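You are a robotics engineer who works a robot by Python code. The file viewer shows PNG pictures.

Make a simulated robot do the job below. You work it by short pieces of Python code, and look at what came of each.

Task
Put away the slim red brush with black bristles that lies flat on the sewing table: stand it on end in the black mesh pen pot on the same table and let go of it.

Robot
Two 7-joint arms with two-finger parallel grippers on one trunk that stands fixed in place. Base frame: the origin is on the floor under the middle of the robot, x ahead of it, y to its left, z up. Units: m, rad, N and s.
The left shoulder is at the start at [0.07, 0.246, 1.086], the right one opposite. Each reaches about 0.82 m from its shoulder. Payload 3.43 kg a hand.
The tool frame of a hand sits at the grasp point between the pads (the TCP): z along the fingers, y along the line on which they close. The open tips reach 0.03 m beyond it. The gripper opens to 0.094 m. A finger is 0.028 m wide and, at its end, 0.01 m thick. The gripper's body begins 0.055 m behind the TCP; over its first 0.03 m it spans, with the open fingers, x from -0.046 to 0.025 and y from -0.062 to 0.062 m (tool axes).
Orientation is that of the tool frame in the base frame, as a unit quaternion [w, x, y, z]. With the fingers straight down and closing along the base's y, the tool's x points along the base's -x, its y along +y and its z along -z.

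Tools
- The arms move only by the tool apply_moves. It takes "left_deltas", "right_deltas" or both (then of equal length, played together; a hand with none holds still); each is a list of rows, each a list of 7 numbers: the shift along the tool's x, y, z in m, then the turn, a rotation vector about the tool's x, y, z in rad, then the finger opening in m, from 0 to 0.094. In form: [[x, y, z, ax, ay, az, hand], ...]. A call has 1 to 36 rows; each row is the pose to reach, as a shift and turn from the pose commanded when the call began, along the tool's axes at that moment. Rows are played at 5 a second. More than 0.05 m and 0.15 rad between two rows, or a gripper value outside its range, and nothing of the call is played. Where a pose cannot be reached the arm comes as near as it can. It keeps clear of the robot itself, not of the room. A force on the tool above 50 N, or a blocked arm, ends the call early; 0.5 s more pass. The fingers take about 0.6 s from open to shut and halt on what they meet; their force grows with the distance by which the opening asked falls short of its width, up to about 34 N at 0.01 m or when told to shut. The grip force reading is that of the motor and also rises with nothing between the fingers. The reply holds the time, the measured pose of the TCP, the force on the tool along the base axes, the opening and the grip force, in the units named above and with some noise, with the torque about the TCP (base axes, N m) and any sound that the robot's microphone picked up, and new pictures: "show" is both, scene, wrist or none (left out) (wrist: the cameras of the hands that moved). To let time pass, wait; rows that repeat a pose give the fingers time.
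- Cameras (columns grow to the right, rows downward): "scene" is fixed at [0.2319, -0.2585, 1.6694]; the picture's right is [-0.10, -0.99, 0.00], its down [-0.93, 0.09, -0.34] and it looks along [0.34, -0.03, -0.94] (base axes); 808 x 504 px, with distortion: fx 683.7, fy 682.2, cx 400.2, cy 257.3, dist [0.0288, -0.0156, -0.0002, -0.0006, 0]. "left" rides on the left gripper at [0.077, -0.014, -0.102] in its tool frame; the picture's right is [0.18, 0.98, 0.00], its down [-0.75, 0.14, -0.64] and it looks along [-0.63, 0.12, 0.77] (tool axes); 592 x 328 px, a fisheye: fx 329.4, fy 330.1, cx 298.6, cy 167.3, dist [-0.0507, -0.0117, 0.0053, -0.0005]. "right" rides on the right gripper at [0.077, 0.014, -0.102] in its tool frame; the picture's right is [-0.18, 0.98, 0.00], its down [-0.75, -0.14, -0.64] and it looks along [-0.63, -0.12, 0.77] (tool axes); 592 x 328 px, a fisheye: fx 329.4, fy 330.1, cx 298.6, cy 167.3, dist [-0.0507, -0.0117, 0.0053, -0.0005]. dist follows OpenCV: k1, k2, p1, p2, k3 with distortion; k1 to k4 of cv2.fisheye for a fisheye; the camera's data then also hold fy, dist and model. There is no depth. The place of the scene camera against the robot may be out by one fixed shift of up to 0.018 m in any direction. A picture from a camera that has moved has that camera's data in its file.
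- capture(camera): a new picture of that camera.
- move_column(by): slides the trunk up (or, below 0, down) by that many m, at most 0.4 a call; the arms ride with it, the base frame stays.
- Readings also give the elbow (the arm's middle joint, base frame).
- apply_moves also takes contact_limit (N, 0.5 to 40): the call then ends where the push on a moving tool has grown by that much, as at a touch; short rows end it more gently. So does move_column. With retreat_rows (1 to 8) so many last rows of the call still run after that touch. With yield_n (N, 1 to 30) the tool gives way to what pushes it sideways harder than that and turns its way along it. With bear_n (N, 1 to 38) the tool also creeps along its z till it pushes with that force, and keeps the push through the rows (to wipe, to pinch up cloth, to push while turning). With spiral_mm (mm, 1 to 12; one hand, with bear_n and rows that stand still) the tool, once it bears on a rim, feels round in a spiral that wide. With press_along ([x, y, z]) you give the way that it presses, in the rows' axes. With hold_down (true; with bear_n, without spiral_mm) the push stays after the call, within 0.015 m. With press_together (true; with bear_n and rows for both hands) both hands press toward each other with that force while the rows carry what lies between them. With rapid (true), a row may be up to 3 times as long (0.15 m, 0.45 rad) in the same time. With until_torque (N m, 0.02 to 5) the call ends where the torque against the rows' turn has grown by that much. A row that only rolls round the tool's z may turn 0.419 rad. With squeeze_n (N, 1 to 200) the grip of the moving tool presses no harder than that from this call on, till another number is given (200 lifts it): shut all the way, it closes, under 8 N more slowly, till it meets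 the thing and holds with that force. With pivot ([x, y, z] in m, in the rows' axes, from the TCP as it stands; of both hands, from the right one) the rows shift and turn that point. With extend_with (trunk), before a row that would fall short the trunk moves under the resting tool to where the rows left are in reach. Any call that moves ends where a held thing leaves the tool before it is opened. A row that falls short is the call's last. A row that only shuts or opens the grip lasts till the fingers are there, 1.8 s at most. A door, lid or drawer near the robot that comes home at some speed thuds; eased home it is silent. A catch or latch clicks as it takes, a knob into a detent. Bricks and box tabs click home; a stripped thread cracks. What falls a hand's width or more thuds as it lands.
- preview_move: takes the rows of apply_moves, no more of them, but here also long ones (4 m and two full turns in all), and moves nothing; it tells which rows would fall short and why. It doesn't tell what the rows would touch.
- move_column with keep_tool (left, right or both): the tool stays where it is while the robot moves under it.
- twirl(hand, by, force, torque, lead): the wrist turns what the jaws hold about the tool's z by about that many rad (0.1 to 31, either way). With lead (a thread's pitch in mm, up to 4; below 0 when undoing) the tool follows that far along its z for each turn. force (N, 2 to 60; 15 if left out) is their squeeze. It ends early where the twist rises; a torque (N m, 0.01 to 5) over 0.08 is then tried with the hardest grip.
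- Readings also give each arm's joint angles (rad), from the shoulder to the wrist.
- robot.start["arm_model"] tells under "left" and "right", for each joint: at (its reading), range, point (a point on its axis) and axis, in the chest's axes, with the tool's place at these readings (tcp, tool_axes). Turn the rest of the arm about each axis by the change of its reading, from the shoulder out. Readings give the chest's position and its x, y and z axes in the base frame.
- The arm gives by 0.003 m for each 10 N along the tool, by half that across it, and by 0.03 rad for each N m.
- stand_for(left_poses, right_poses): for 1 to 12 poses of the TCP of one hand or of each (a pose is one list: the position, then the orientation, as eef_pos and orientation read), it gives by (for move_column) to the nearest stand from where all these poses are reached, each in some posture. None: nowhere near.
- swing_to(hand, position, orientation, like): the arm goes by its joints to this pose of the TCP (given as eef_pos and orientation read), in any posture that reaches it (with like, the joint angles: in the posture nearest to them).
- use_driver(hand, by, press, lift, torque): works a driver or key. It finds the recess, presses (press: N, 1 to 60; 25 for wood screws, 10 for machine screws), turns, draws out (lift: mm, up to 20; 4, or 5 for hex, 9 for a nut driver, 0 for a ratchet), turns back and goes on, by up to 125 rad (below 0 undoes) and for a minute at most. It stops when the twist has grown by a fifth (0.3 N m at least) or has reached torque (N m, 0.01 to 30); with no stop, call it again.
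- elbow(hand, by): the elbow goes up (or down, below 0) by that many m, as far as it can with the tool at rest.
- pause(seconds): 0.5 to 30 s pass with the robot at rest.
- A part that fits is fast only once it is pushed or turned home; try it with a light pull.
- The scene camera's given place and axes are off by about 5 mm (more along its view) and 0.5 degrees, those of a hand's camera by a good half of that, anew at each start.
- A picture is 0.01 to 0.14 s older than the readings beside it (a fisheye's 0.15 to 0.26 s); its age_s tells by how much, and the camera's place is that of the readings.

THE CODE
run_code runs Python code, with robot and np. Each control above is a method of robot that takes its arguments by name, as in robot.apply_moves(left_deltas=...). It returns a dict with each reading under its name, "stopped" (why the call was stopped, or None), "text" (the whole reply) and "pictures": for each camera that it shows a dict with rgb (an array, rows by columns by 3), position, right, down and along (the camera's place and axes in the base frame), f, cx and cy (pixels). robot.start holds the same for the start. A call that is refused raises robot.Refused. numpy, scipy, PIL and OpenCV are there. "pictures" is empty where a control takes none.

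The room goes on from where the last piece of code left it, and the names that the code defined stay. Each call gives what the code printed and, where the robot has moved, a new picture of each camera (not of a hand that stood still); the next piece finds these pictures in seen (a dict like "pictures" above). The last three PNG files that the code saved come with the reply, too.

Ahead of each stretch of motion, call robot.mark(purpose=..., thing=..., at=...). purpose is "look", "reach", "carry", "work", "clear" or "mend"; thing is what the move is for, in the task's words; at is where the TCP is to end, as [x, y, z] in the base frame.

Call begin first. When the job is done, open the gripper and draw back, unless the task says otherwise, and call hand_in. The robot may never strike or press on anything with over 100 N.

Request:
begin()

```text
The code runs in /workdir/runs/start0.
clock: 0.0
left_eef_pos: [0.476, -0.0146, 1.0532]
left_orientation: [0.001, 0.0, 1.0, 0.001]
left_contact_force: [0.4, -0.8, 0.6]
left_torque: [-0.03, 0.01, -0.02]
left_grip_width: 0.094
left_grip_force: 0.0
left_joint angles: [2.658, -0.136, 0.644, 1.449, 0.223, -1.457, 1.119]
left_elbow: [0.2231, 0.1889, 1.3283]
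right_eef_pos: [0.3173, -0.4938, 1.15]
right_orientation: [-0.001, 0.0, 1.0, -0.002]
right_contact_force: [-0.3, 0.4, -0.1]
right_torque: [0.0, 0.03, 0.0]
right_grip_width: 0.094
right_grip_force: 0.0
right_joint angles: [2.96, -0.209, -0.991, 1.815, 0.78, -1.688, -0.515]
right_elbow: [0.138, -0.2126, 1.3694]
trunk travel left (down, up): [-0.666, 0.174]
chest position: [0.0009, -0.0002, 1.0853]
chest axes: [[1.0, -0.0002, -0.0001], [0.0002, 1.0, 0.0001], [0.0001, -0.0001, 1.0]]
at 0 s; pictures: scene, right, left
```

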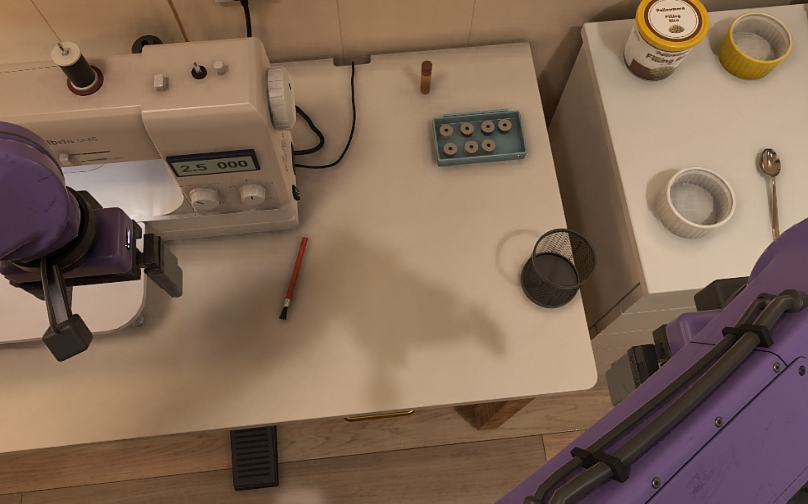

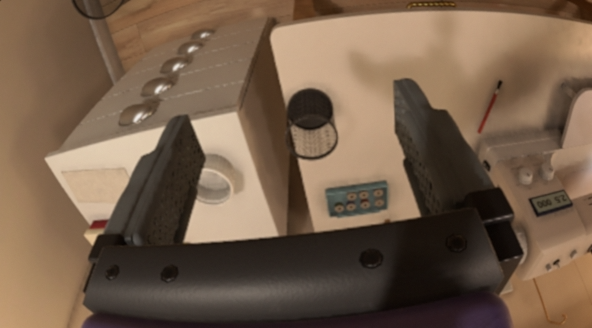

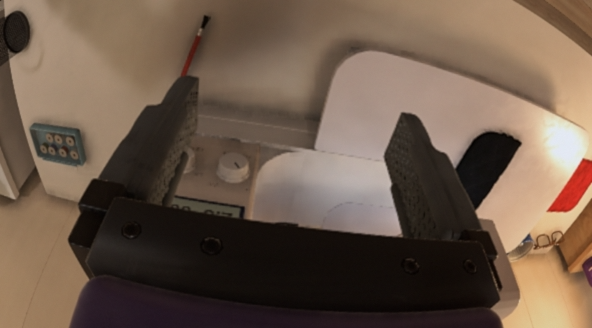

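```python
from PIL import Image
import cv2
S=robot.start
print(S.keys())
for k,p in S['pictures'].items():
    print(k,{a:b for a,b in p.items() if a!='rgb'})
print(S['arm_model'])
def crop(p,box,sc,name):
    im=Image.fromarray(p['rgb']).crop(box); im=im.resize((im.width*sc,im.height*sc),Image.BICUBIC); im.save(name)
P=S['pictures']
crop(P['scene'],(250,220,350,340),8,'a.png')
crop(P['scene'],(490,210,620,330),8,'b.png')
crop(P['right'],(260,60,540,180),4,'c.png')
```

```text
dict_keys(['stopped', 'text', 'clock', 'left_eef_pos', 'left_orientation', 'left_contact_force', 'left_torque', 'left_grip_width', 'left_grip_force', 'left_joint angles', 'left_elbow', 'right_eef_pos', 'right_orientation', 'right_contact_force', 'right_torque', 'right_grip_width', 'right_grip_force', 'right_joint angles', 'right_elbow', 'trunk travel left (down, up)', 'chest position', 'chest axes', 'pictures', 'arm_model'])
scene {'position': array([ 0.2319, -0.2585,  1.6694]), 'right': array([-0.1002, -0.995 ,  0.    ]), 'down': array([-0.9339,  0.0941, -0.3449]), 'along': array([ 0.3431, -0.0346, -0.9387]), 'f': 683.7, 'cx': 400.2, 'cy': 257.3, 'fy': 682.2, 'dist': array([ 0.0288, -0.0156, -0.0002, -0.0006,  0.    ]), 'model': 'radial', 'age_s': 0.025}
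right {'position': array([ 0.2399, -0.4781,  1.2515]), 'right': array([ 0.1823,  0.9832, -0.0032]), 'down': array([ 0.7553, -0.138 ,  0.6407]), 'along': array([ 0.6295, -0.1193, -0.7677]), 'f': 329.4, 'cx': 298.6, 'cy': 167.3, 'fy': 330.1, 'dist': array([-0.0507, -0.0117,  0.0053, -0.0005]), 'model': 'fisheye', 'age_s': 0.221}
left {'position': array([ 0.3982, -0.0304,  1.1537]), 'right': array([-1.840e-01,  9.829e-01, -5.000e-04]), 'down': array([0.7524, 0.1412, 0.6434]), 'along': array([ 0.6324,  0.118 , -0.7655]), 'f': 329.4, 'cx': 298.6, 'cy': 167.3, 'fy': 330.1, 'dist': array([-0.0507, -0.0117,  0.0053, -0.0005]), 'model': 'fisheye', 'age_s': 0.17}
{'left': {'at': [2.65866, -0.13579, 0.64333, 1.44932, 0.22427, -1.45718, 1.11911], 'range': [[-1.15192, 2.96706], [-0.40143, 2.56563], [-2.56563, 2.56563], [0.03491, 2.51327], [-2.86234, 2.86234], [-2.86234, 2.86234], [-3.00197, 3.00197]], 'point': [[0.0699, 0.1772, 0.0001], [0.0699, 0.2464, 0.0], [0.1098, 0.2347, 0.0763], [0.223, 0.1896, 0.241], [0.3113, 0.1229, 0.2327], [0.4755, -0.015, 0.1568], [0.4756, -0.0151, 0.1018]], 'axis': [[0.0, -1.0, 0.0001], [-0.8857, 0.0001, 0.4642], [-0.46, 0.1353, -0.8776], [0.5816, 0.7927, -0.1826], [-0.7217, 0.6064, 0.3337], [-0.7797, -0.378, 0.4992], [-0.0015, 0.0005, 1.0]], 'slides': [False, False, False, False, False, False, False], 'tcp': [0.4758, -0.0151, -0.0332], 'tool_axes': [[-1.0, -0.0004, -0.0015], [-0.0004, 1.0, -0.0005], [0.0015, -0.0005, -1.0]]}, 'right': {'at': [2.96008, -0.20979, -0.99082, 1.81497, 0.77929, -1.68686, -0.51452], 'range': [[-1.15192, 2.96706], [-0.40143, 2.56563], [-2.56563, 2.56563], [0.03491, 2.51327], [-2.86234, 2.86234], [-2.86234, 2.86234], [-3.00197, 3.00197]], 'point': [[0.0699, -0.1769, 0.0001], [0.0699, -0.2461, 0.0001], [0.0852, -0.228, 0.0837], [0.1379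, -0.2101, 0.2808], [0.2017, -0.3003, 0.2916], [0.3179, -0.4923, 0.2547], [0.3178, -0.4924, 0.1997]], 'axis': [[0.0, -1.0, 0.0001], [0.9836, 0.0, -0.1804], [0.1765, 0.2083, 0.962], [0.8022, 0.5359, -0.2632], [0.5108, -0.8442, -0.1622], [-0.4268, -0.755, -0.4978], [-0.0016, -0.0022, -1.0]], 'slides': [False, False, False, False, False, False, False], 'tcp': [0.3176, -0.4928, 0.0648], 'tool_axes': [[-1.0, -0.0003, 0.0016], [-0.0003, 1.0, -0.0022], [-0.0016, -0.0022, -1.0]]}}
at 0 s; pictures: a.png, b.png, c.png
```

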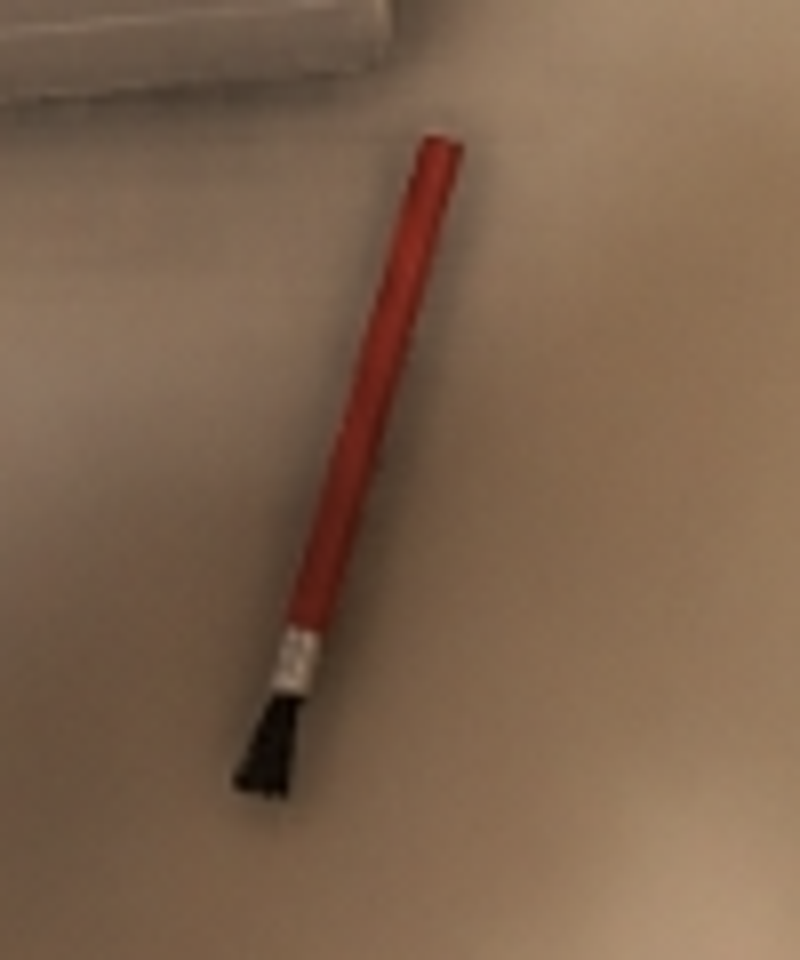

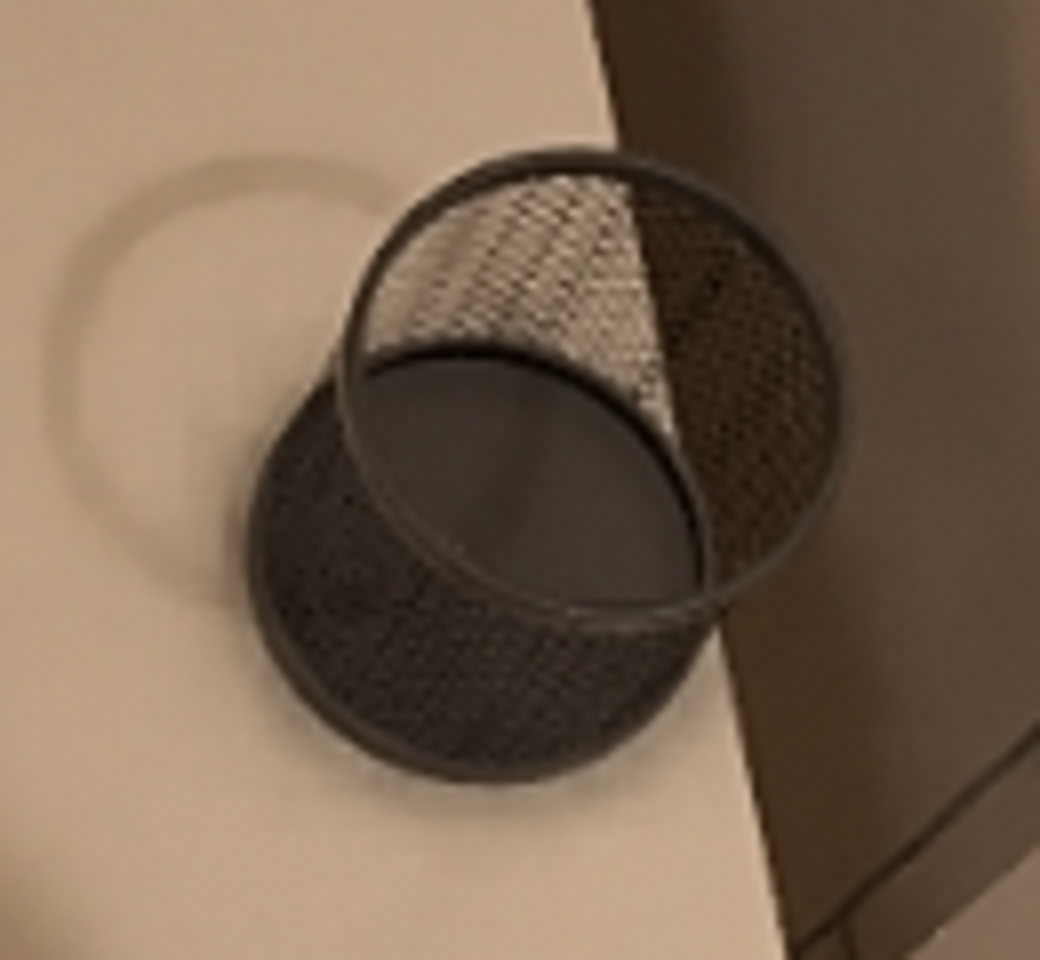

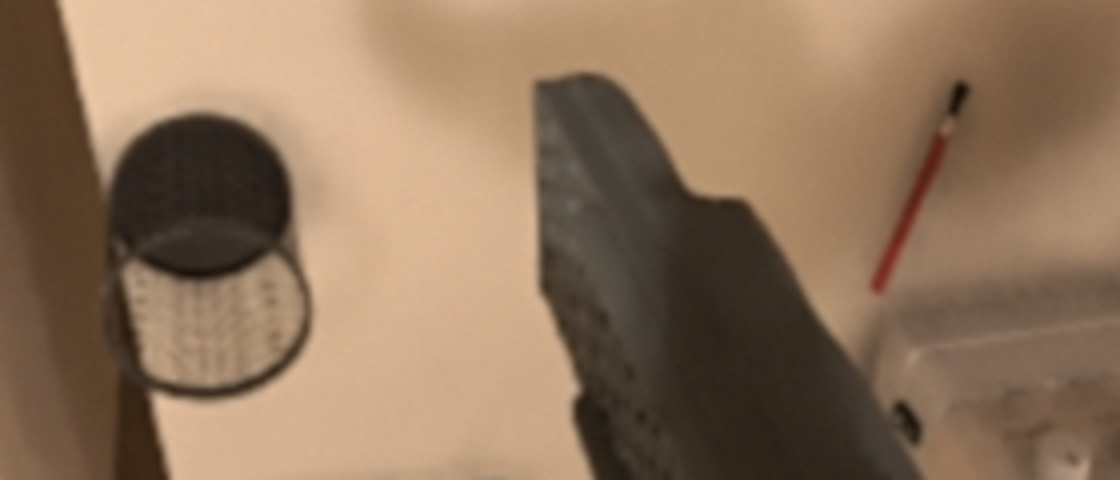

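```python
from scipy.spatial.transform import Rotation as Rot
from scipy.optimize import least_squares
def ray(p,uv):
    K=np.array([[p['f'],0,p['cx']],[0,p['fy'],p['cy']],[0,0,1]])
    pt=np.array(uv,float).reshape(1,1,2)
    if p['model']=='fisheye': n=cv2.fisheye.undistortPoints(pt,K,np.array(p['dist']))[0,0]
    else: n=cv2.undistortPoints(pt,K,np.array(p['dist']))[0,0]
    d=n[0]*p['right']+n[1]*p['down']+p['along']
    return np.array(p['position']),d/np.linalg.norm(d)
def proj(p,X):
    X=np.atleast_2d(X)-p['position']
    c=np.stack([X@p['right'],X@p['down'],X@p['along']],1)
    K=np.array([[p['f'],0,p['cx']],[0,p['fy'],p['cy']],[0,0,1]])
    if p['model']=='fisheye': return cv2.fisheye.projectPoints(c.reshape(-1,1,3),np.zeros(3),np.zeros(3),K,np.array(p['dist']))[0][:,0]
    return cv2.projectPoints(c.reshape(-1,1,3),np.zeros(3),np.zeros(3),K,np.array(p['dist']))[0][:,0]
def tri(rs):
    A=np.zeros((3,3));b=np.zeros(3)
    for o,d in rs:
        M=np.eye(3)-np.outer(d,d);A+=M;b+=M@o
    X=np.linalg.solve(A,b)
    return X,[round(float(np.linalg.norm(np.cross(X-o,d))),4) for o,d in rs]
def onz(r,z): return r[0]+r[1]*(z-r[0][2])/r[1][2]
crop(P['left'],(160,0,240,90),10,'a.png')
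sc=lambda x,y,b,s:(b[0]+x/s-.5,b[1]+y/s-.5)
sE=ray(P['scene'],sc(443,141,(250,220),8)); sB=ray(P['scene'],sc(260,795,(250,220),8)); sF=ray(P['scene'],sc(305,630,(250,220),8))
rE=ray(P['right'],sc(876,293,(260,60),4)); rB=ray(P['right'],sc(963,83,(260,60),4)); rF=ray(P['right'],sc(944,135,(260,60),4))
print(tri([sE,rE]),tri([sB,rB]),tri([sF,rF]))
sT=ray(P['scene'],sc(594,388,(490,210),8)); rT=ray(P['right'],sc(207,308,(260,60),4))
sBo=ray(P['scene'],sc(482,562,(490,210),8)); rBo=ray(P['right'],sc(200,196,(260,60),4))
print(tri([sT,rT]),tri([sBo,rBo]))
crop(P['left'],(0,0,120,180),6,'b.png')
```

```text
(array([ 0.62833369, -0.16217684,  0.73478063]), [0.0104, 0.0104]) (array([ 0.50924981, -0.12122843,  0.72905242]), [0.0101, 0.0101]) (array([ 0.5378712 , -0.13090358,  0.73101908]), [0.0097, 0.0097])
(array([ 0.51867731, -0.5066048 ,  0.83584829]), [0.0071, 0.0071]) (array([ 0.51948533, -0.50711009,  0.7461846 ]), [0.0079, 0.0079])
at 0 s; pictures: a.png, b.png
```

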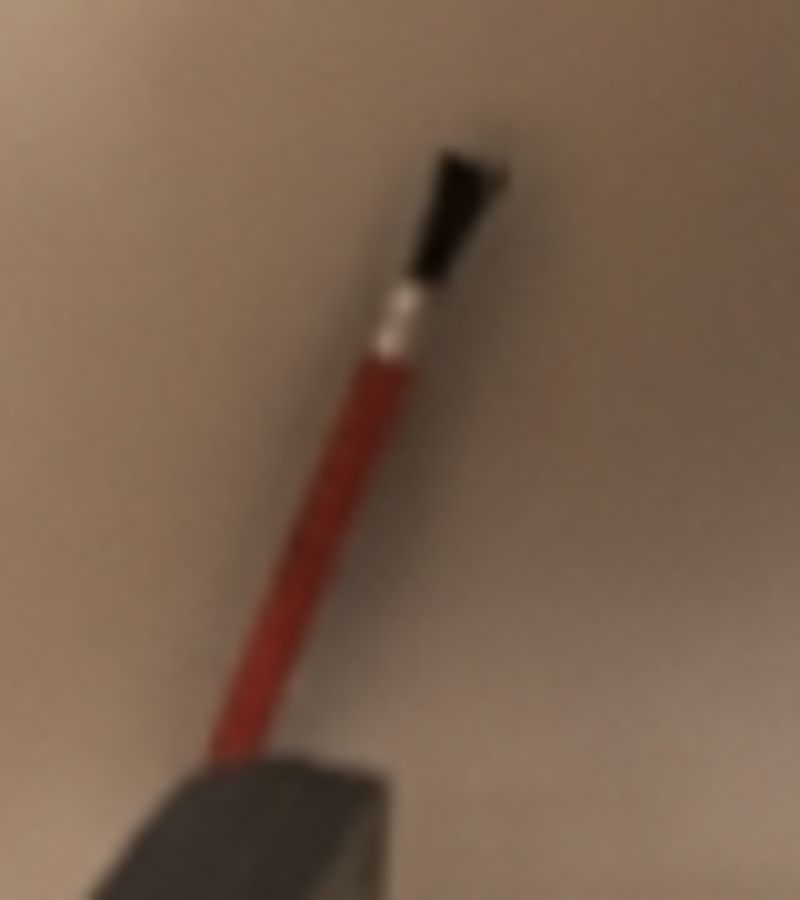

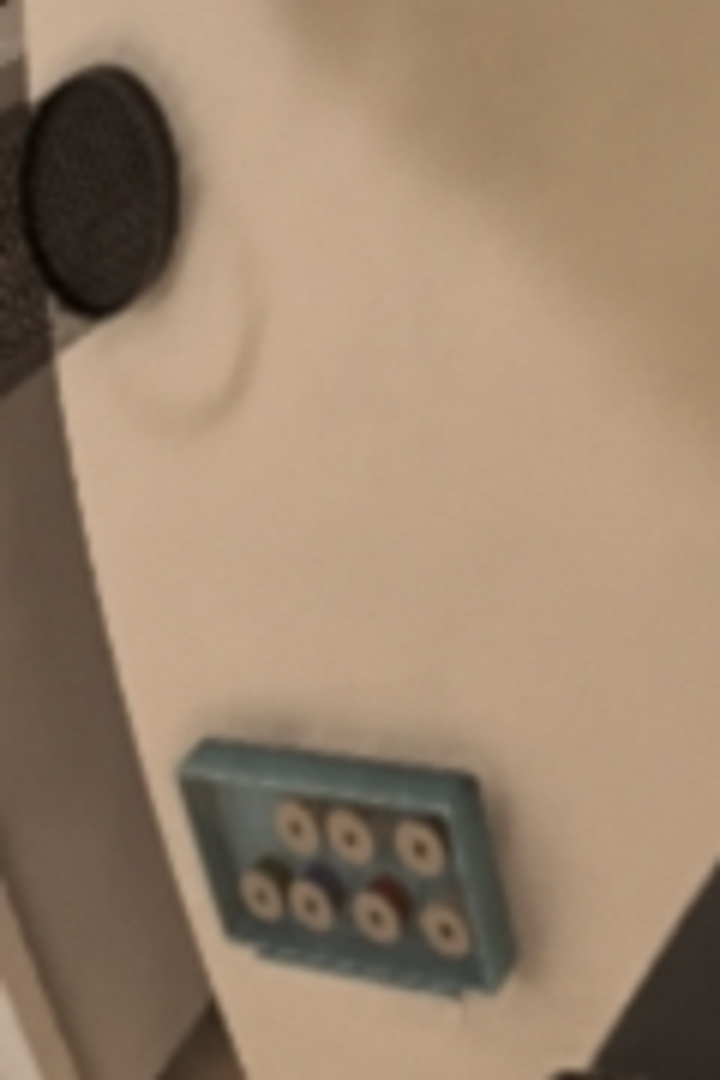

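```python
lB=ray(P['left'],sc(475,163,(160,0),10)); lF=ray(P['left'],sc(390,360,(160,0),10))
lBo=ray(P['left'],sc(100,190,(0,0),6))
print(tri([lB,rB]),tri([lF,rF]),tri([lBo,rBo]))
print(tri([lB,sB]),tri([lF,sF]),tri([lBo,sBo]))
crop(P['scene'],(420,95,540,180),8,'a.png')
crop(P['right'],(315,170,405,230),10,'c.png')
```

```text
(array([ 0.51271682, -0.13063045,  0.73865806]), [0.0013, 0.0013]) (array([ 0.54125424, -0.13973384,  0.73970704]), [0.001, 0.001]) (array([ 0.53005552, -0.51366044,  0.73508317]), [0.0016, 0.0016])
(array([ 0.49643138, -0.12281254,  0.76655511]), [0.0071, 0.0071]) (array([ 0.52335408, -0.13147186,  0.76938714]), [0.0064, 0.0064]) (array([ 0.52058546, -0.50160091,  0.74303596]), [0.0052, 0.0052])
at 0 s; pictures: a.png, c.png
```

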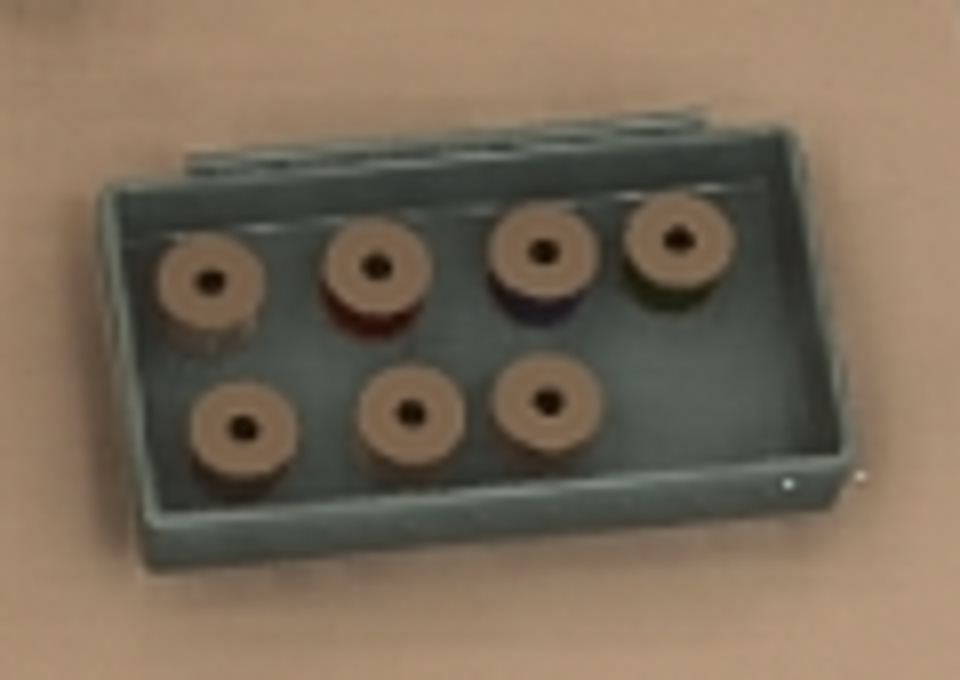

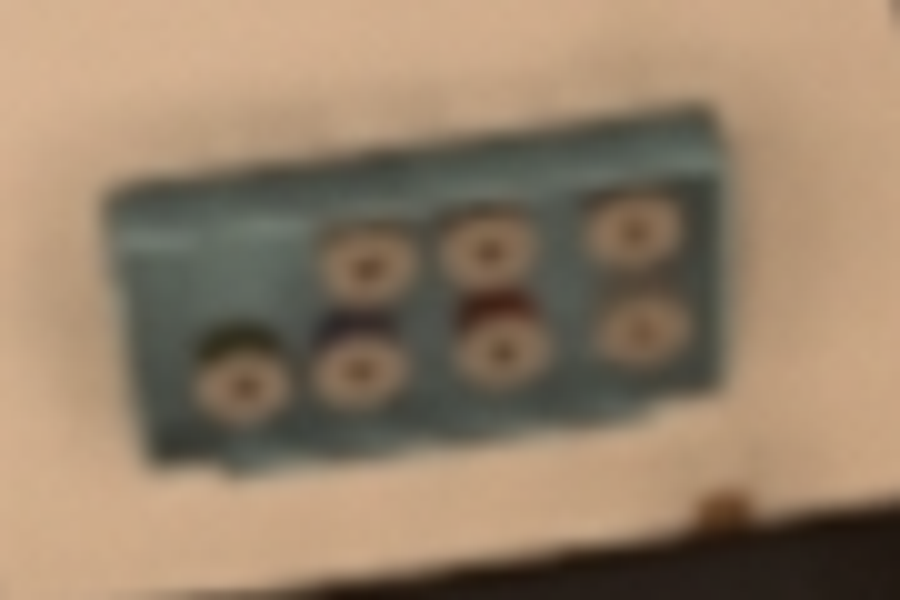

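```python
obs={}
sb=[(210,281),(376,266),(544,251),(679,240),(244,428),(411,413),(548,402)]
rb=[(643,331),(502,351),(360,371),(244,385),(634,231),(488,251),(367,267)]
lb=[(446,929),(376,915),(311,903),(262,895),(421,847),(350,835),(298,826)]
for i in range(7):
    obs['b%d'%i]={'scene':sc(*sb[i],(420,95),8),'right':sc(*rb[i],(315,170),10),'left':sc(*lb[i],(0,0),6)}
obs['E']={'scene':sc(443,141,(250,220),8),'right':sc(876,293,(260,60),4)}
obs['B']={'scene':sc(260,795,(250,220),8),'right':sc(963,83,(260,60),4),'left':sc(475,163,(160,0),10)}
obs['F']={'scene':sc(305,630,(250,220),8),'right':sc(944,135,(260,60),4),'left':sc(390,360,(160,0),10)}
obs['T']={'scene':sc(594,388,(490,210),8),'right':sc(207,308,(260,60),4)}
obs['Bo']={'scene':sc(482,562,(490,210),8),'right':sc(200,196,(260,60),4),'left':sc(100,190,(0,0),6)}
names=list(obs);cams=['scene','right','left']
def adj(p,v):
    q=dict(p);R=Rot.from_rotvec(v[3:6]).as_matrix()
    q['position']=p['position']+v[:3]
    for k in('right','down','along'):q[k]=R@p[k]
    return q
X0=np.array([tri([ray(P[c],u) for c,u in obs[n].items()])[0] for n in names])
def res(x):
    cv=x[:18].reshape(3,6);X=x[18:].reshape(-1,3);r=[]
    Q={c:adj(P[c],cv[i]) for i,c in enumerate(cams)}
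    for n,Xi in zip(names,X):
        for c,u in obs[n].items(): r+=list((proj(Q[c],Xi)[0]-u)/(1 if n in('T','Bo') else .4))
    r+=list(cv[0,:3]/.011)+list(cv[0,3:]/.007)
    for i in(1,2): r+=list(cv[i,:3]/.0025)+list(cv[i,3:]/.004)
    return np.array(r)
s=least_squares(res,np.r_[np.zeros(18),X0.ravel()])
np.set_printoptions(precision=4,suppress=True)
print(s.cost,s.x[:18].reshape(3,6))
CV=dict(zip(cams,s.x[:18].reshape(3,6)))
XX=dict(zip(names,s.x[18:].reshape(-1,3)))
for n in names:print(n,XX[n])
Qs=adj(P['scene'],CV['scene'])
print(np.linalg.norm(XX['E']-XX['B']))
for u in [(338,388),(850,388),(594,147),(594,628)]: print(onz(ray(Qs,sc(*u,(490,210),8)),XX['T'][2]))
for u in [(420,140),(465,148),(285,625),(328,635)]: print(onz(ray(Qs,sc(*u,(250,220),8)),.74))
for u in [(298,229),(170,240),(597,385),(0,452),(147,320),(145,250),(530,42)]: print(u,onz(ray(Qs,u),.735))
```

```text
3.7451353676094072 [[ 0.0101 -0.0072 -0.0027 -0.0022 -0.0044 -0.0092]
 [-0.0002 -0.0003 -0.0009 -0.0001  0.0021  0.0008]
 [-0.0003  0.0006  0.0011 -0.0008 -0.0009  0.0019]]
b0 [ 0.7835 -0.3976  0.7478]
b1 [ 0.7832 -0.4299  0.7478]
b2 [ 0.7831 -0.4624  0.7478]
b3 [ 0.7831 -0.4887  0.7475]
b4 [ 0.7511 -0.3995  0.7477]
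b5 [ 0.7507 -0.4318  0.7479]
b6 [ 0.7509 -0.4583  0.747 ]
E [ 0.632  -0.17    0.7392]
B [ 0.5126 -0.1304  0.7367]
F [ 0.5416 -0.1397  0.7376]
T [ 0.5283 -0.5136  0.8272]
Bo [ 0.5296 -0.5145  0.7349]
0.12583194833820477
[ 0.533  -0.4725  0.8272]
[ 0.5239 -0.5556  0.8272]
[ 0.5707 -0.5223  0.8272]
[ 0.4878 -0.5061  0.8272]
[ 0.6321 -0.166   0.74  ]
[ 0.6297 -0.174   0.74  ]
[ 0.5421 -0.1368  0.74  ]
[ 0.5394 -0.1442  0.74  ]
(298, 229) [ 0.6476 -0.1603  0.735 ]
(170, 240) [0.6503 0.0262 0.735 ]
(597, 385) [ 0.3737 -0.5505  0.735 ]
(0, 452) [0.374  0.2419 0.735 ]
(147, 320) [0.5321 0.0571 0.735 ]
(145, 250) [0.6384 0.062  0.735 ]
(530, 42) [ 0.9395 -0.5587  0.735 ]
at 0 s; pictures: none, as the robot has not moved
```

```python
def cropg(p,box,s,name,g=0.6):
    a=(255*(p['rgb']/255.)**g).astype(np.uint8)
    im=Image.fromarray(a).crop(box); im=im.resize((im.width*s,im.height*s),Image.BICUBIC); im.save(name)
cropg(P['right'],(90,100,230,260),6,'a.png')
cropg(P['left'],(370,100,510,260),6,'b.png')
cropg(P['scene'],(0,180,200,380),5,'c.png')
```

```text
at 0 s; pictures: a.png, b.png, c.png
```

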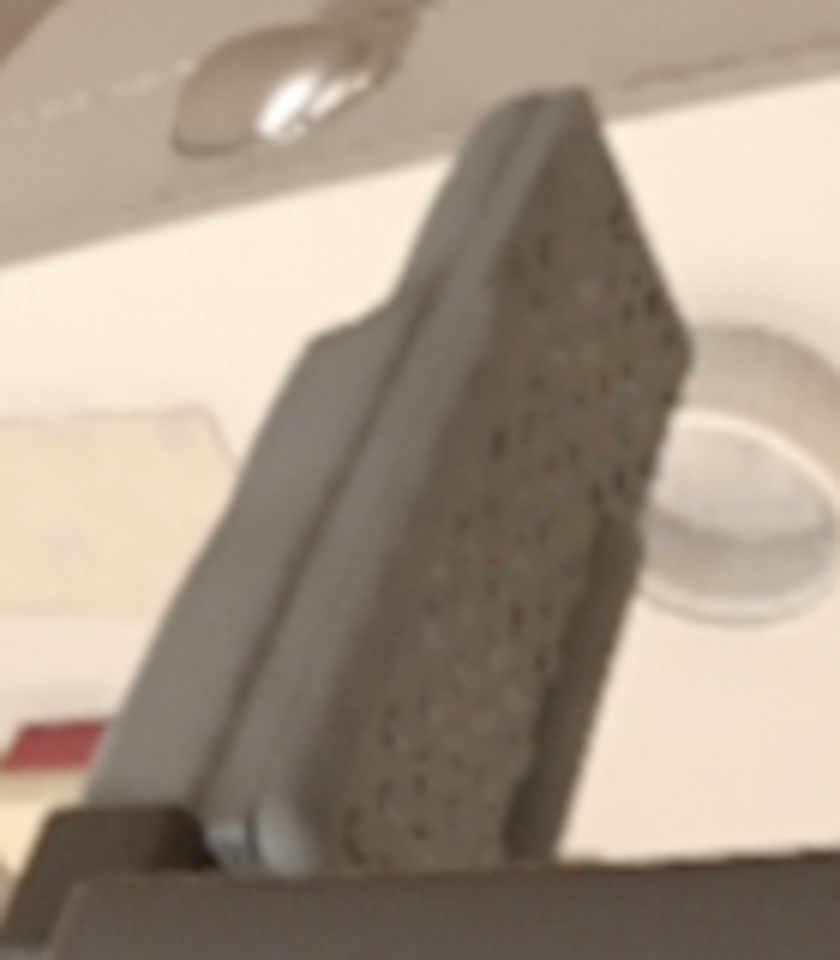

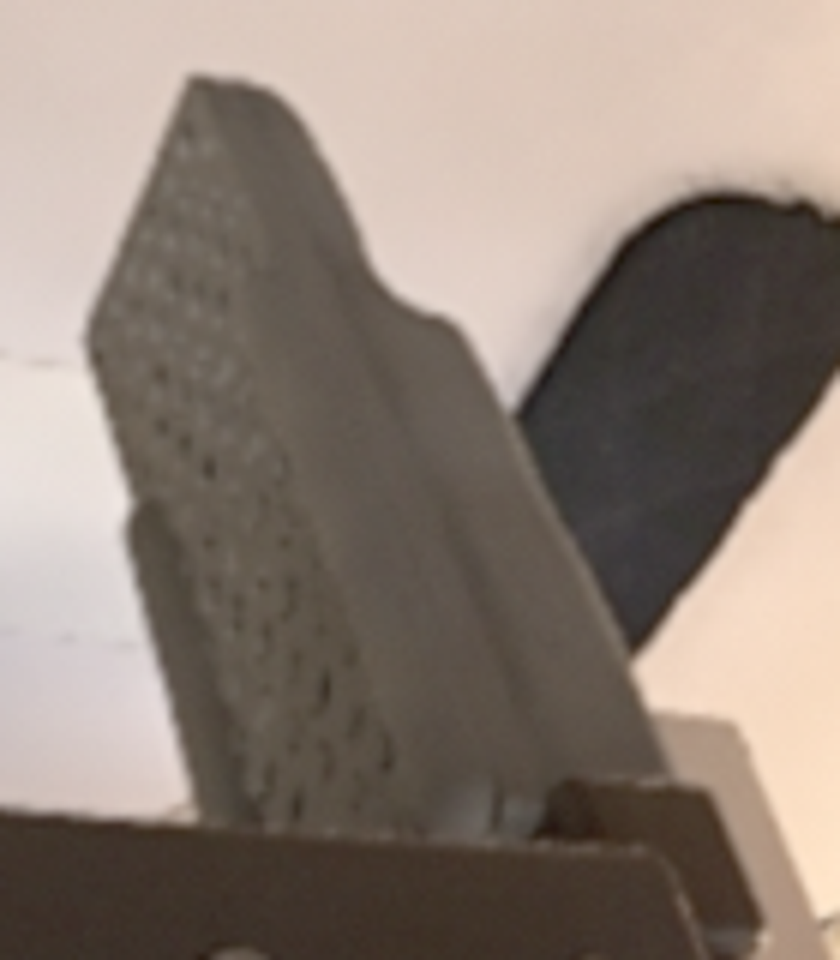

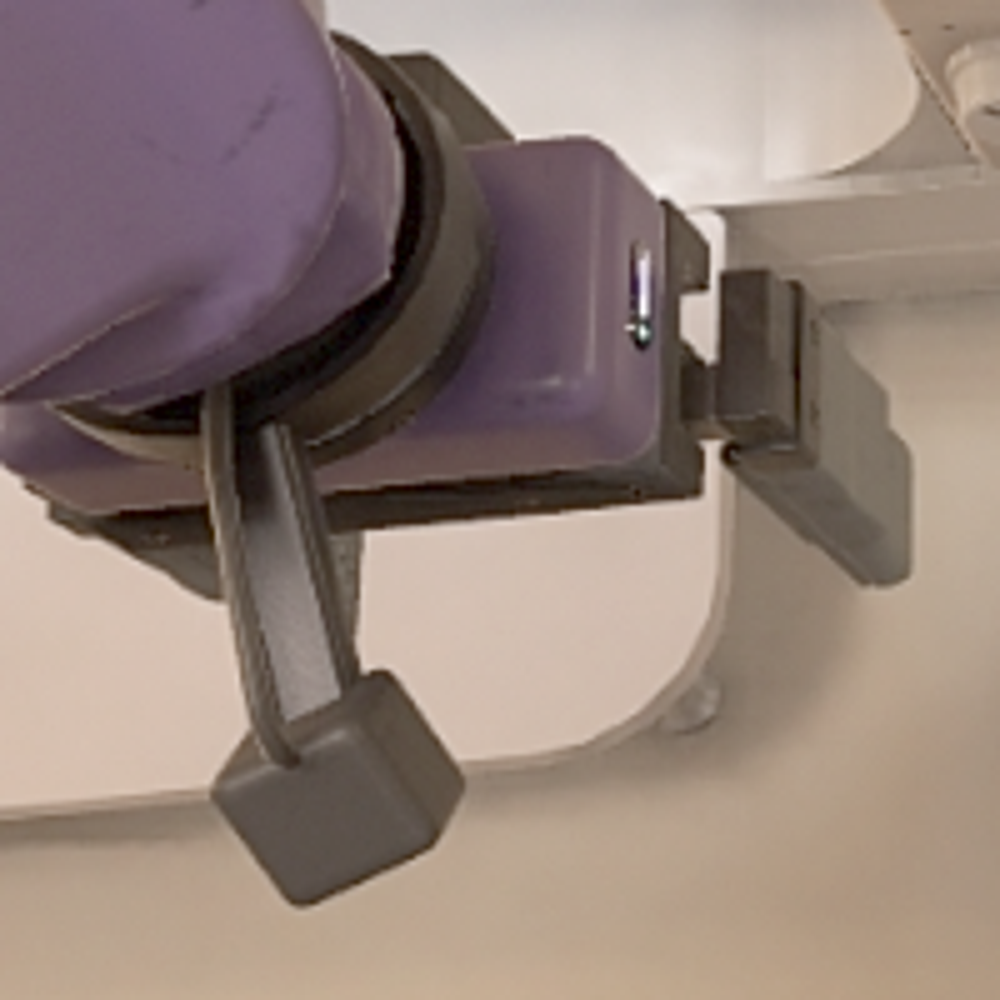

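```python
def q2R(q): return Rot.from_quat([q[1],q[2],q[3],q[0]]).as_matrix()
def R2q(R): q=Rot.from_matrix(R).as_quat(); return [q[3],q[0],q[1],q[2]]
for h,y,b,us in (('right',-.047,(90,100),[(582,88),(693,358)]),('left',.047,(370,100),[(190,75),(85,345)])):
    R=q2R(S[h+'_orientation']);t=np.array(S[h+'_eef_pos'])
    for u in us:
        o,d=ray(P[h],sc(*u,b,6));o=R.T@(o-t);d=R.T@d
        print(h,o+d*(y-o[1])/d[1])
AM=S['arm_model']['right'];CH=np.array(S['chest position'])
def fk(q,full=False):
    R=np.eye(3);t=np.zeros(3);pts=[]
    for i in range(7):
        p=np.array(AM['point'][i]);a=np.array(AM['axis'][i]);a=a/np.linalg.norm(a)
        pts.append(R@p+t+CH)
        Ri=Rot.from_rotvec(a*(q[i]-AM['at'][i])).as_matrix()
        t=t+R@(p-Ri@p);R=R@Ri
    out=(R@np.array(AM['tcp'])+t+CH,R@np.array(AM['tool_axes']).T)
    return out+(np.array(pts),) if full else out
RG=np.array(AM['range'])
def ik(p,R,q0):
    def r(q):
        pp,RR=fk(q);return np.r_[(pp-p)*100,Rot.from_matrix(RR.T@R).as_rotvec()*30,(q-q0)*.1]
    s=least_squares(r,np.clip(q0,RG[:,0]+.02,RG[:,1]-.02),bounds=(RG[:,0]+.01,RG[:,1]-.01))
    return s.x,np.linalg.norm(s.fun[:6])
d=XX['E']-XX['B'];d[2]=0;d/=np.linalg.norm(d);Z=np.array([0,0,1.])
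def Rgrasp(a,d):
    z=np.sin(a)*d-np.cos(a)*Z;x=-np.cos(a)*d-np.sin(a)*Z
    return np.stack([x,np.cross(z,x),z],1)
def Rplace(a,hd):
    h=np.array([np.cos(hd),np.sin(hd),0])
    z=np.cos(a)*h-np.sin(a)*Z;x=np.cos(a)*Z+np.sin(a)*h
    return np.stack([x,np.cross(z,x),z],1)
def track(p0,R0,p1,R1,q,n=10):
    rv=Rot.from_matrix(R0.T@R1).as_rotvec();e=0
    for s in np.linspace(0,1,n+1)[1:]:
        q,er=ik(p0+(p1-p0)*s,R0@Rot.from_rotvec(rv*s).as_matrix(),q);e=max(e,er)
    return q,e,np.linalg.norm(rv)
p0=np.array(S['right_eef_pos']);R0=q2R(S['right_orientation']);q0=np.array(S['right_joint angles'])
a=np.radians(35)
Rg=Rgrasp(a,d);pg=np.array([.54,-.139,.767])
qg,e,an=track(p0,R0,pg,Rg,q0);print(qg,e,an,fk(qg,True)[2][[3,5]])
ql,e,_=track(pg,Rg,pg+[0,-.08,.12],Rg,qg,3)
for hd in (-120,-90,-60,-30,0,30,60,90,120,160):
    q,e,an=track(pg+[0,-.08,.12],Rg,np.array([.529,-.514,.96]),Rplace(a,np.radians(hd)),ql)
    q2,e2,_=track(np.array([.529,-.514,.96]),Rplace(a,np.radians(hd)),np.array([.529,-.514,.84]),Rplace(a,np.radians(hd)),q,3)
    print(hd,round(an,2),round(e,2),round(e2,2),q2.round(2),fk(q2,True)[2][[3,5]].ravel())
```

```text
right [ 0.0167 -0.047   0.0209]
right [-0.0091 -0.047   0.0203]
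left [0.0113 0.047  0.0328]
left [-0.0161  0.047   0.0317]
[ 2.2385 -0.3914  0.1673  1.8483  1.0879  0.3788 -0.5751] 0.2622991001058013 0.688649927565126 [[ 0.2976 -0.1313  1.227 ]
 [ 0.4366 -0.1046  0.9226]]
-120 1.98 0.0 0.0 [ 1.82 -0.05 -0.54  1.06  0.02 -1.41 -0.63] [ 0.3582 -0.2463  1.1314  0.6067 -0.3792  0.9489]
-90 2.29 0.01 0.0 [ 1.95 -0.28 -0.62  1.54 -0.39 -0.66 -0.92] [ 0.343  -0.1837  1.1671  0.5289 -0.3584  0.9489]
-60 2.63 5.06 0.0 [ 2.05 -0.27 -0.6   1.85  0.78  0.3  -2.96] [ 0.3331 -0.1838  1.195   0.4511 -0.3794  0.949 ]
-30 3.0 0.0 0.0 [ 2.27  0.18 -0.47  1.96 -0.31  0.74 -2.99] [ 0.3034 -0.3124  1.2474  0.3942 -0.4363  0.949 ]
0 2.92 0.0 0.0 [ 2.56  0.8  -0.43  1.84  2.23 -0.55  0.33] [ 0.2004 -0.4618  1.2319  0.3734 -0.5141  0.9489]
30 2.55 2.64 1.79 [ 2.92  1.43 -0.31  1.53  2.82  0.62 -1.73] [ 0.1052 -0.5343  1.1096  0.3943 -0.5918  0.9489]
60 2.22 0.0 0.0 [ 2.    1.18  0.39  1.05  2.85  1.39 -2.38] [ 0.1914 -0.5101  1.1099  0.4513 -0.6487  0.949 ]
90 1.92 0.23 1.22 [ 1.26  0.92  1.66  0.36  1.57  2.36 -2.99] [ 0.2618 -0.458   1.027   0.519  -0.6607  0.9531]
120 1.7 9.02 9.11 [ 1.43  1.07  1.41  0.85  1.57  2.25 -2.99] [ 0.2331 -0.4862  1.0571  0.5416 -0.591   0.976 ]
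160 1.57 21.16 20.57 [ 1.89  1.    0.78  1.3   1.57  1.98 -2.99] [ 0.2426 -0.4788  1.1194  0.5492 -0.4596  0.984 ]
at 0 s; pictures: none, as the robot has not moved
```

```python
def rows(pc,Rc,poses):
    return [list(map(float,np.r_[Rc.T@(p-pc),Rot.from_matrix(Rc.T@R).as_rotvec(),w])) for p,R,w in poses]
def slerp(Ra,Rb,s): return Ra@Rot.from_rotvec(Rot.from_matrix(Ra.T@Rb).as_rotvec()*s).as_matrix()
corner=np.array([.014,0,.03])
gpt=XX['F']+d*0.006; gpt[2]=.735
pg=gpt-Rg@corner;print(pg)
pre=pg+np.array([0,0,.06])-d*.02
r=robot.preview_move(right_deltas=rows(p0,R0,[(np.array([.45,-.25,.92]),slerp(R0,Rg,.8),.05),(pre,Rg,.04),(pg,Rg,.04),(pg+[0,-.06,.1],Rg,.04),(np.array([.529,-.50,.97]),Rplace(a,np.radians(-115)),.04),(np.array([.529,-.50,.84]),Rplace(a,np.radians(-115)),.04)]))
print(r['text'])
```

```text
[ 0.5418 -0.1398  0.7676]
right hand would fall short: row 1, 2, 3, 4, 5 (row 1: the arm would meet the robot's body; short by 0.289 m and 0.454 rad; another posture of the arm reaches the last pose; with extend_with the robot looks for a place from which the rows are in reach)
at 0 s; pictures: scene
```

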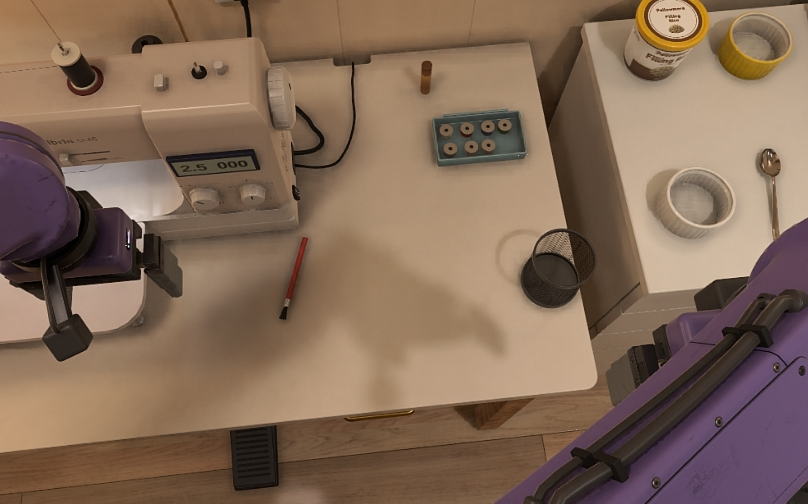

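```python
def pv(poses,**k):
    try: print(robot.preview_move(right_deltas=rows(p0,R0,poses),**k)['text'])
    except robot.Refused as e: print('ref',e)
A=np.array
pv([(pre,Rg,.04),(pg,Rg,.04)])
pv([(A([.45,-.45,1.0]),slerp(R0,Rg,.3),.05),(A([.5,-.3,.9]),slerp(R0,Rg,.7),.05),(pre,Rg,.04),(pg,Rg,.04)])
pv([(A([.45,-.45,1.0]),R0,.05),(A([.5,-.3,.9]),R0,.05),(pre,Rg,.04),(pg,Rg,.04)])
pv([(pre,Rgrasp(0,d),.04),(pg,Rgrasp(0,d),.04)])
print(robot.stand_for(right_poses=[list(pg)+R2q(Rg)])['text'])
```

```text
right hand would fall short: row 1, 2 (row 1: the arm would meet the robot's body; short by 0.449 m and 0.576 rad; another posture of the arm reaches the last pose; with extend_with the robot looks for a place from which the rows are in reach)
right hand would fall short: row 3 (row 3: the arm would meet the robot's body; short by 0.087 m and 0.105 rad; another posture of the arm reaches the last pose; with extend_with the robot looks for a place from which the rows are in reach)
every row is in reach
every row is in reach
by: 0.0
at 0 s; pictures: scene
```

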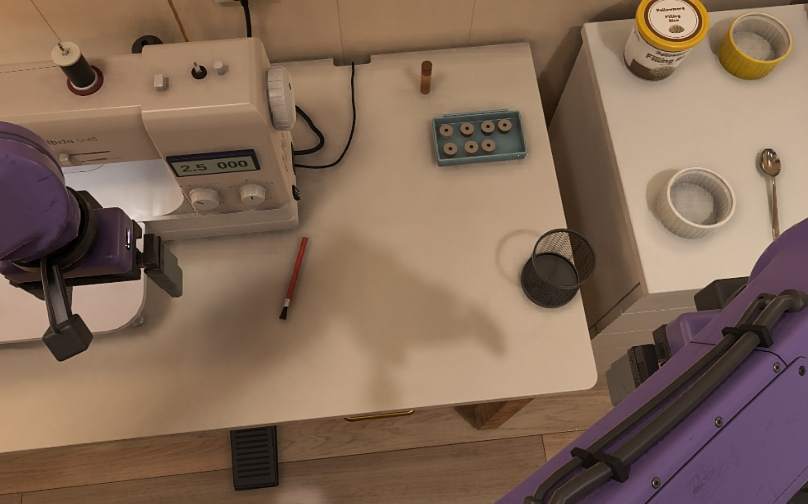

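```python
def bez(c,s):
    c=[np.array(x,float) for x in c]
    while len(c)>1:c=[c[i]*(1-s)+c[i+1]*s for i in range(len(c)-1)]
    return c[0]
def sm(s): s=np.clip(s,0,1); return s*s*(3-2*s)
def chk(pc,Rc,poses):
    m=n=0
    for p,R,w in poses:
        m=max(m,np.linalg.norm(p-pc));n=max(n,Rot.from_matrix(Rc.T@R).magnitude());pc,Rc=p,R
    return m,n
a=np.radians(33);Rg=Rgrasp(a,d);pg=gpt-Rg@corner
pre=pg+A([0,0,.045])-d*.01
N=22
app=[]
for i in range(1,N+1):
    t=i/N;s=.5*t+.5*sm(t)
    app.append((bez([p0,[.48,-.47,1.0],[.52,-.24,.86],pre],s),slerp(R0,Rg,sm((t-.5)/.5)),.094+(.036-.094)*sm(t)))
print(chk(p0,R0,app))
pv(app+[(pg,Rg,.036)])
for hd in(-90,-105,-120,-135):
    Rp=Rplace(a,np.radians(hd))
    print(hd);pv(app+[(pg,Rg,.036),(pg+[0,-.01,.05],Rg,.0),(A([.53,-.3,.92]),slerp(Rg,Rp,.4),0),(A([.529,-.50,.97]),Rp,0),(A([.529,-.50,.83]),Rp,0)])
```

```text
(np.float64(0.0341837248187218), 0.08949169396931755)
every row is in reach
-90
every row is in reach
-105
every row is in reach
-120
every row is in reach
-135
every row is in reach
at 0 s; pictures: scene
```

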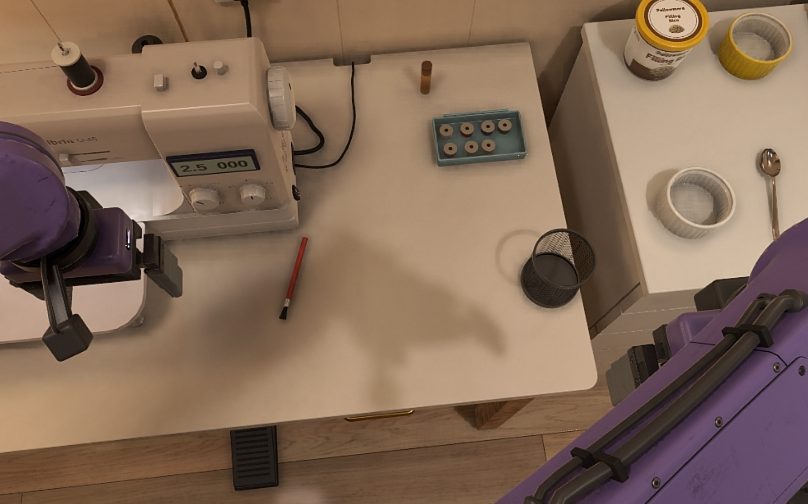

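```python
def mkapp(adeg):
    global a,Rg,pg,pre,app
    a=np.radians(adeg);Rg=Rgrasp(a,d);pg=gpt-Rg@corner
    pre=pg+A([0,0,.04])-d*.005
    app=[]
    for i in range(1,N+1):
        t=i/N;s=.5*t+.5*sm(t)
        app.append((bez([p0,[.48,-.47,1.0],[.53,-.24,.86],pre],s),slerp(R0,Rg,sm((t-.5)/.5)),.094+(.036-.094)*sm(t)))
for ad in(45,40):
    mkapp(ad);print(ad,chk(p0,R0,app))
    Rp=Rplace(a+np.radians(11),np.radians(-115))
    pv(app+[(pg,Rg,.036),(pg+[0,-.01,.05],Rg,.0),(A([.53,-.3,.92]),slerp(Rg,Rp,.4),0),(A([.529,-.50,.97]),Rp,0),(A([.529,-.50,.83]),Rp,0)])
```

```text
45 (np.float64(0.034492472658689335), 0.11509096865146835)
every row is in reach
40 (np.float64(0.03448378787865734), 0.10425155724960615)
every row is in reach
at 0 s; pictures: scene
```

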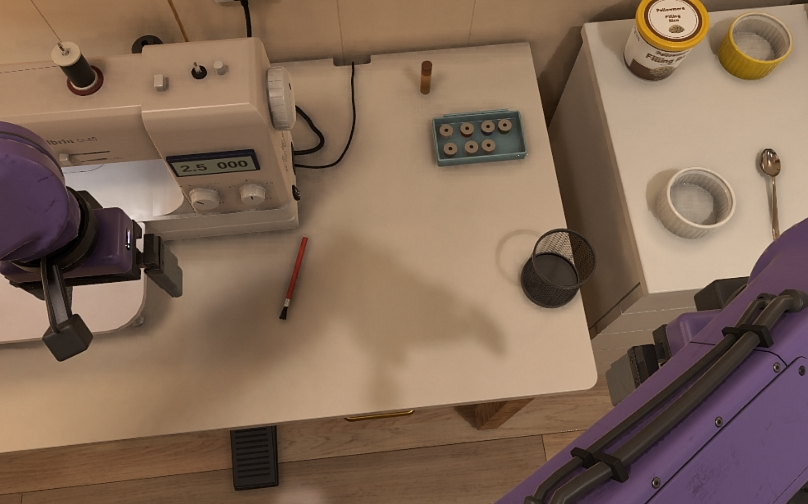

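```python
robot.mark(purpose='reach',thing='slim red brush',at=list(map(float,pg)))
r=robot.apply_moves(right_deltas=rows(p0,R0,app));print(r['text'])
pc,Rc=app[-1][:2];print(pc,R2q(Rc))
```

```text
clock: 6.7
left_eef_pos: [0.4762, -0.015, 1.053]
left_orientation: [0.001, 0.0, 1.0, 0.001]
left_contact_force: [-0.5, -0.1, 0.2]
left_torque: [0.0, -0.01, 0.02]
left_grip_width: 0.094
left_grip_force: 0.0
left_joint angles: [2.658, -0.136, 0.642, 1.449, 0.223, -1.456, 1.119]
left_elbow: [0.2231, 0.1889, 1.3283]
right_eef_pos: [0.5347, -0.1369, 0.8082]
right_orientation: [0.338, 0.151, 0.927, -0.055]
right_contact_force: [-0.1, 0.8, 0.1]
right_torque: [-0.02, 0.02, 0.02]
right_grip_width: 0.0368
right_grip_force: 0.1
right_joint angles: [2.314, -0.208, 0.321, 1.948, -1.826, -0.648, 2.724]
right_elbow: [0.2971, -0.1774, 1.2561]
right joints allow a turn about the tool's z of: [0.349, -0.524]
trunk travel left (down, up): [-0.666, 0.174]
chest position: [0.001, -0.0004, 1.0857]
chest axes: [[1.0, 0.0, -0.0002], [0.0, 1.0, 0.0004], [0.0002, -0.0004, 1.0]]
[ 0.5344 -0.1374  0.807 ] [np.float64(0.337641367856575), np.float64(0.1498845293006864), np.float64(0.9276620340597111), np.float64(-0.0545535072424503)]
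at 7 s; pictures: scene, right
```

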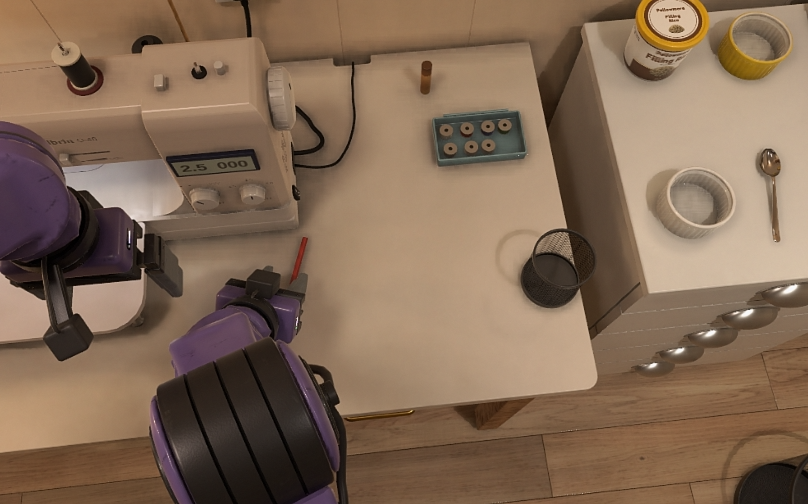

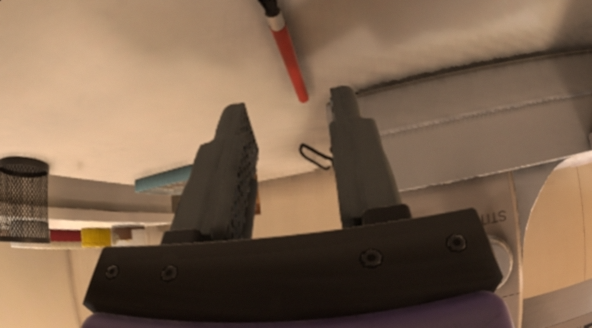

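```python
P1=dict(seen);r1=r
p=P1['right']
print(proj(p,A([XX['E'],XX['F'],XX['B'],XX['T'],XX['Bo']])))
cropg(p,(210,0,390,160),6,'a.png',.8)
cropg(p,(0,140,110,260),8,'b.png',.8)
```

```text
[[305.4101  93.5175]
 [281.6117  19.2809]
 [267.3922 -20.6424]
 [ 25.4899 235.2314]
 [ 25.855  162.2381]]
at 7 s; pictures: a.png, b.png
```

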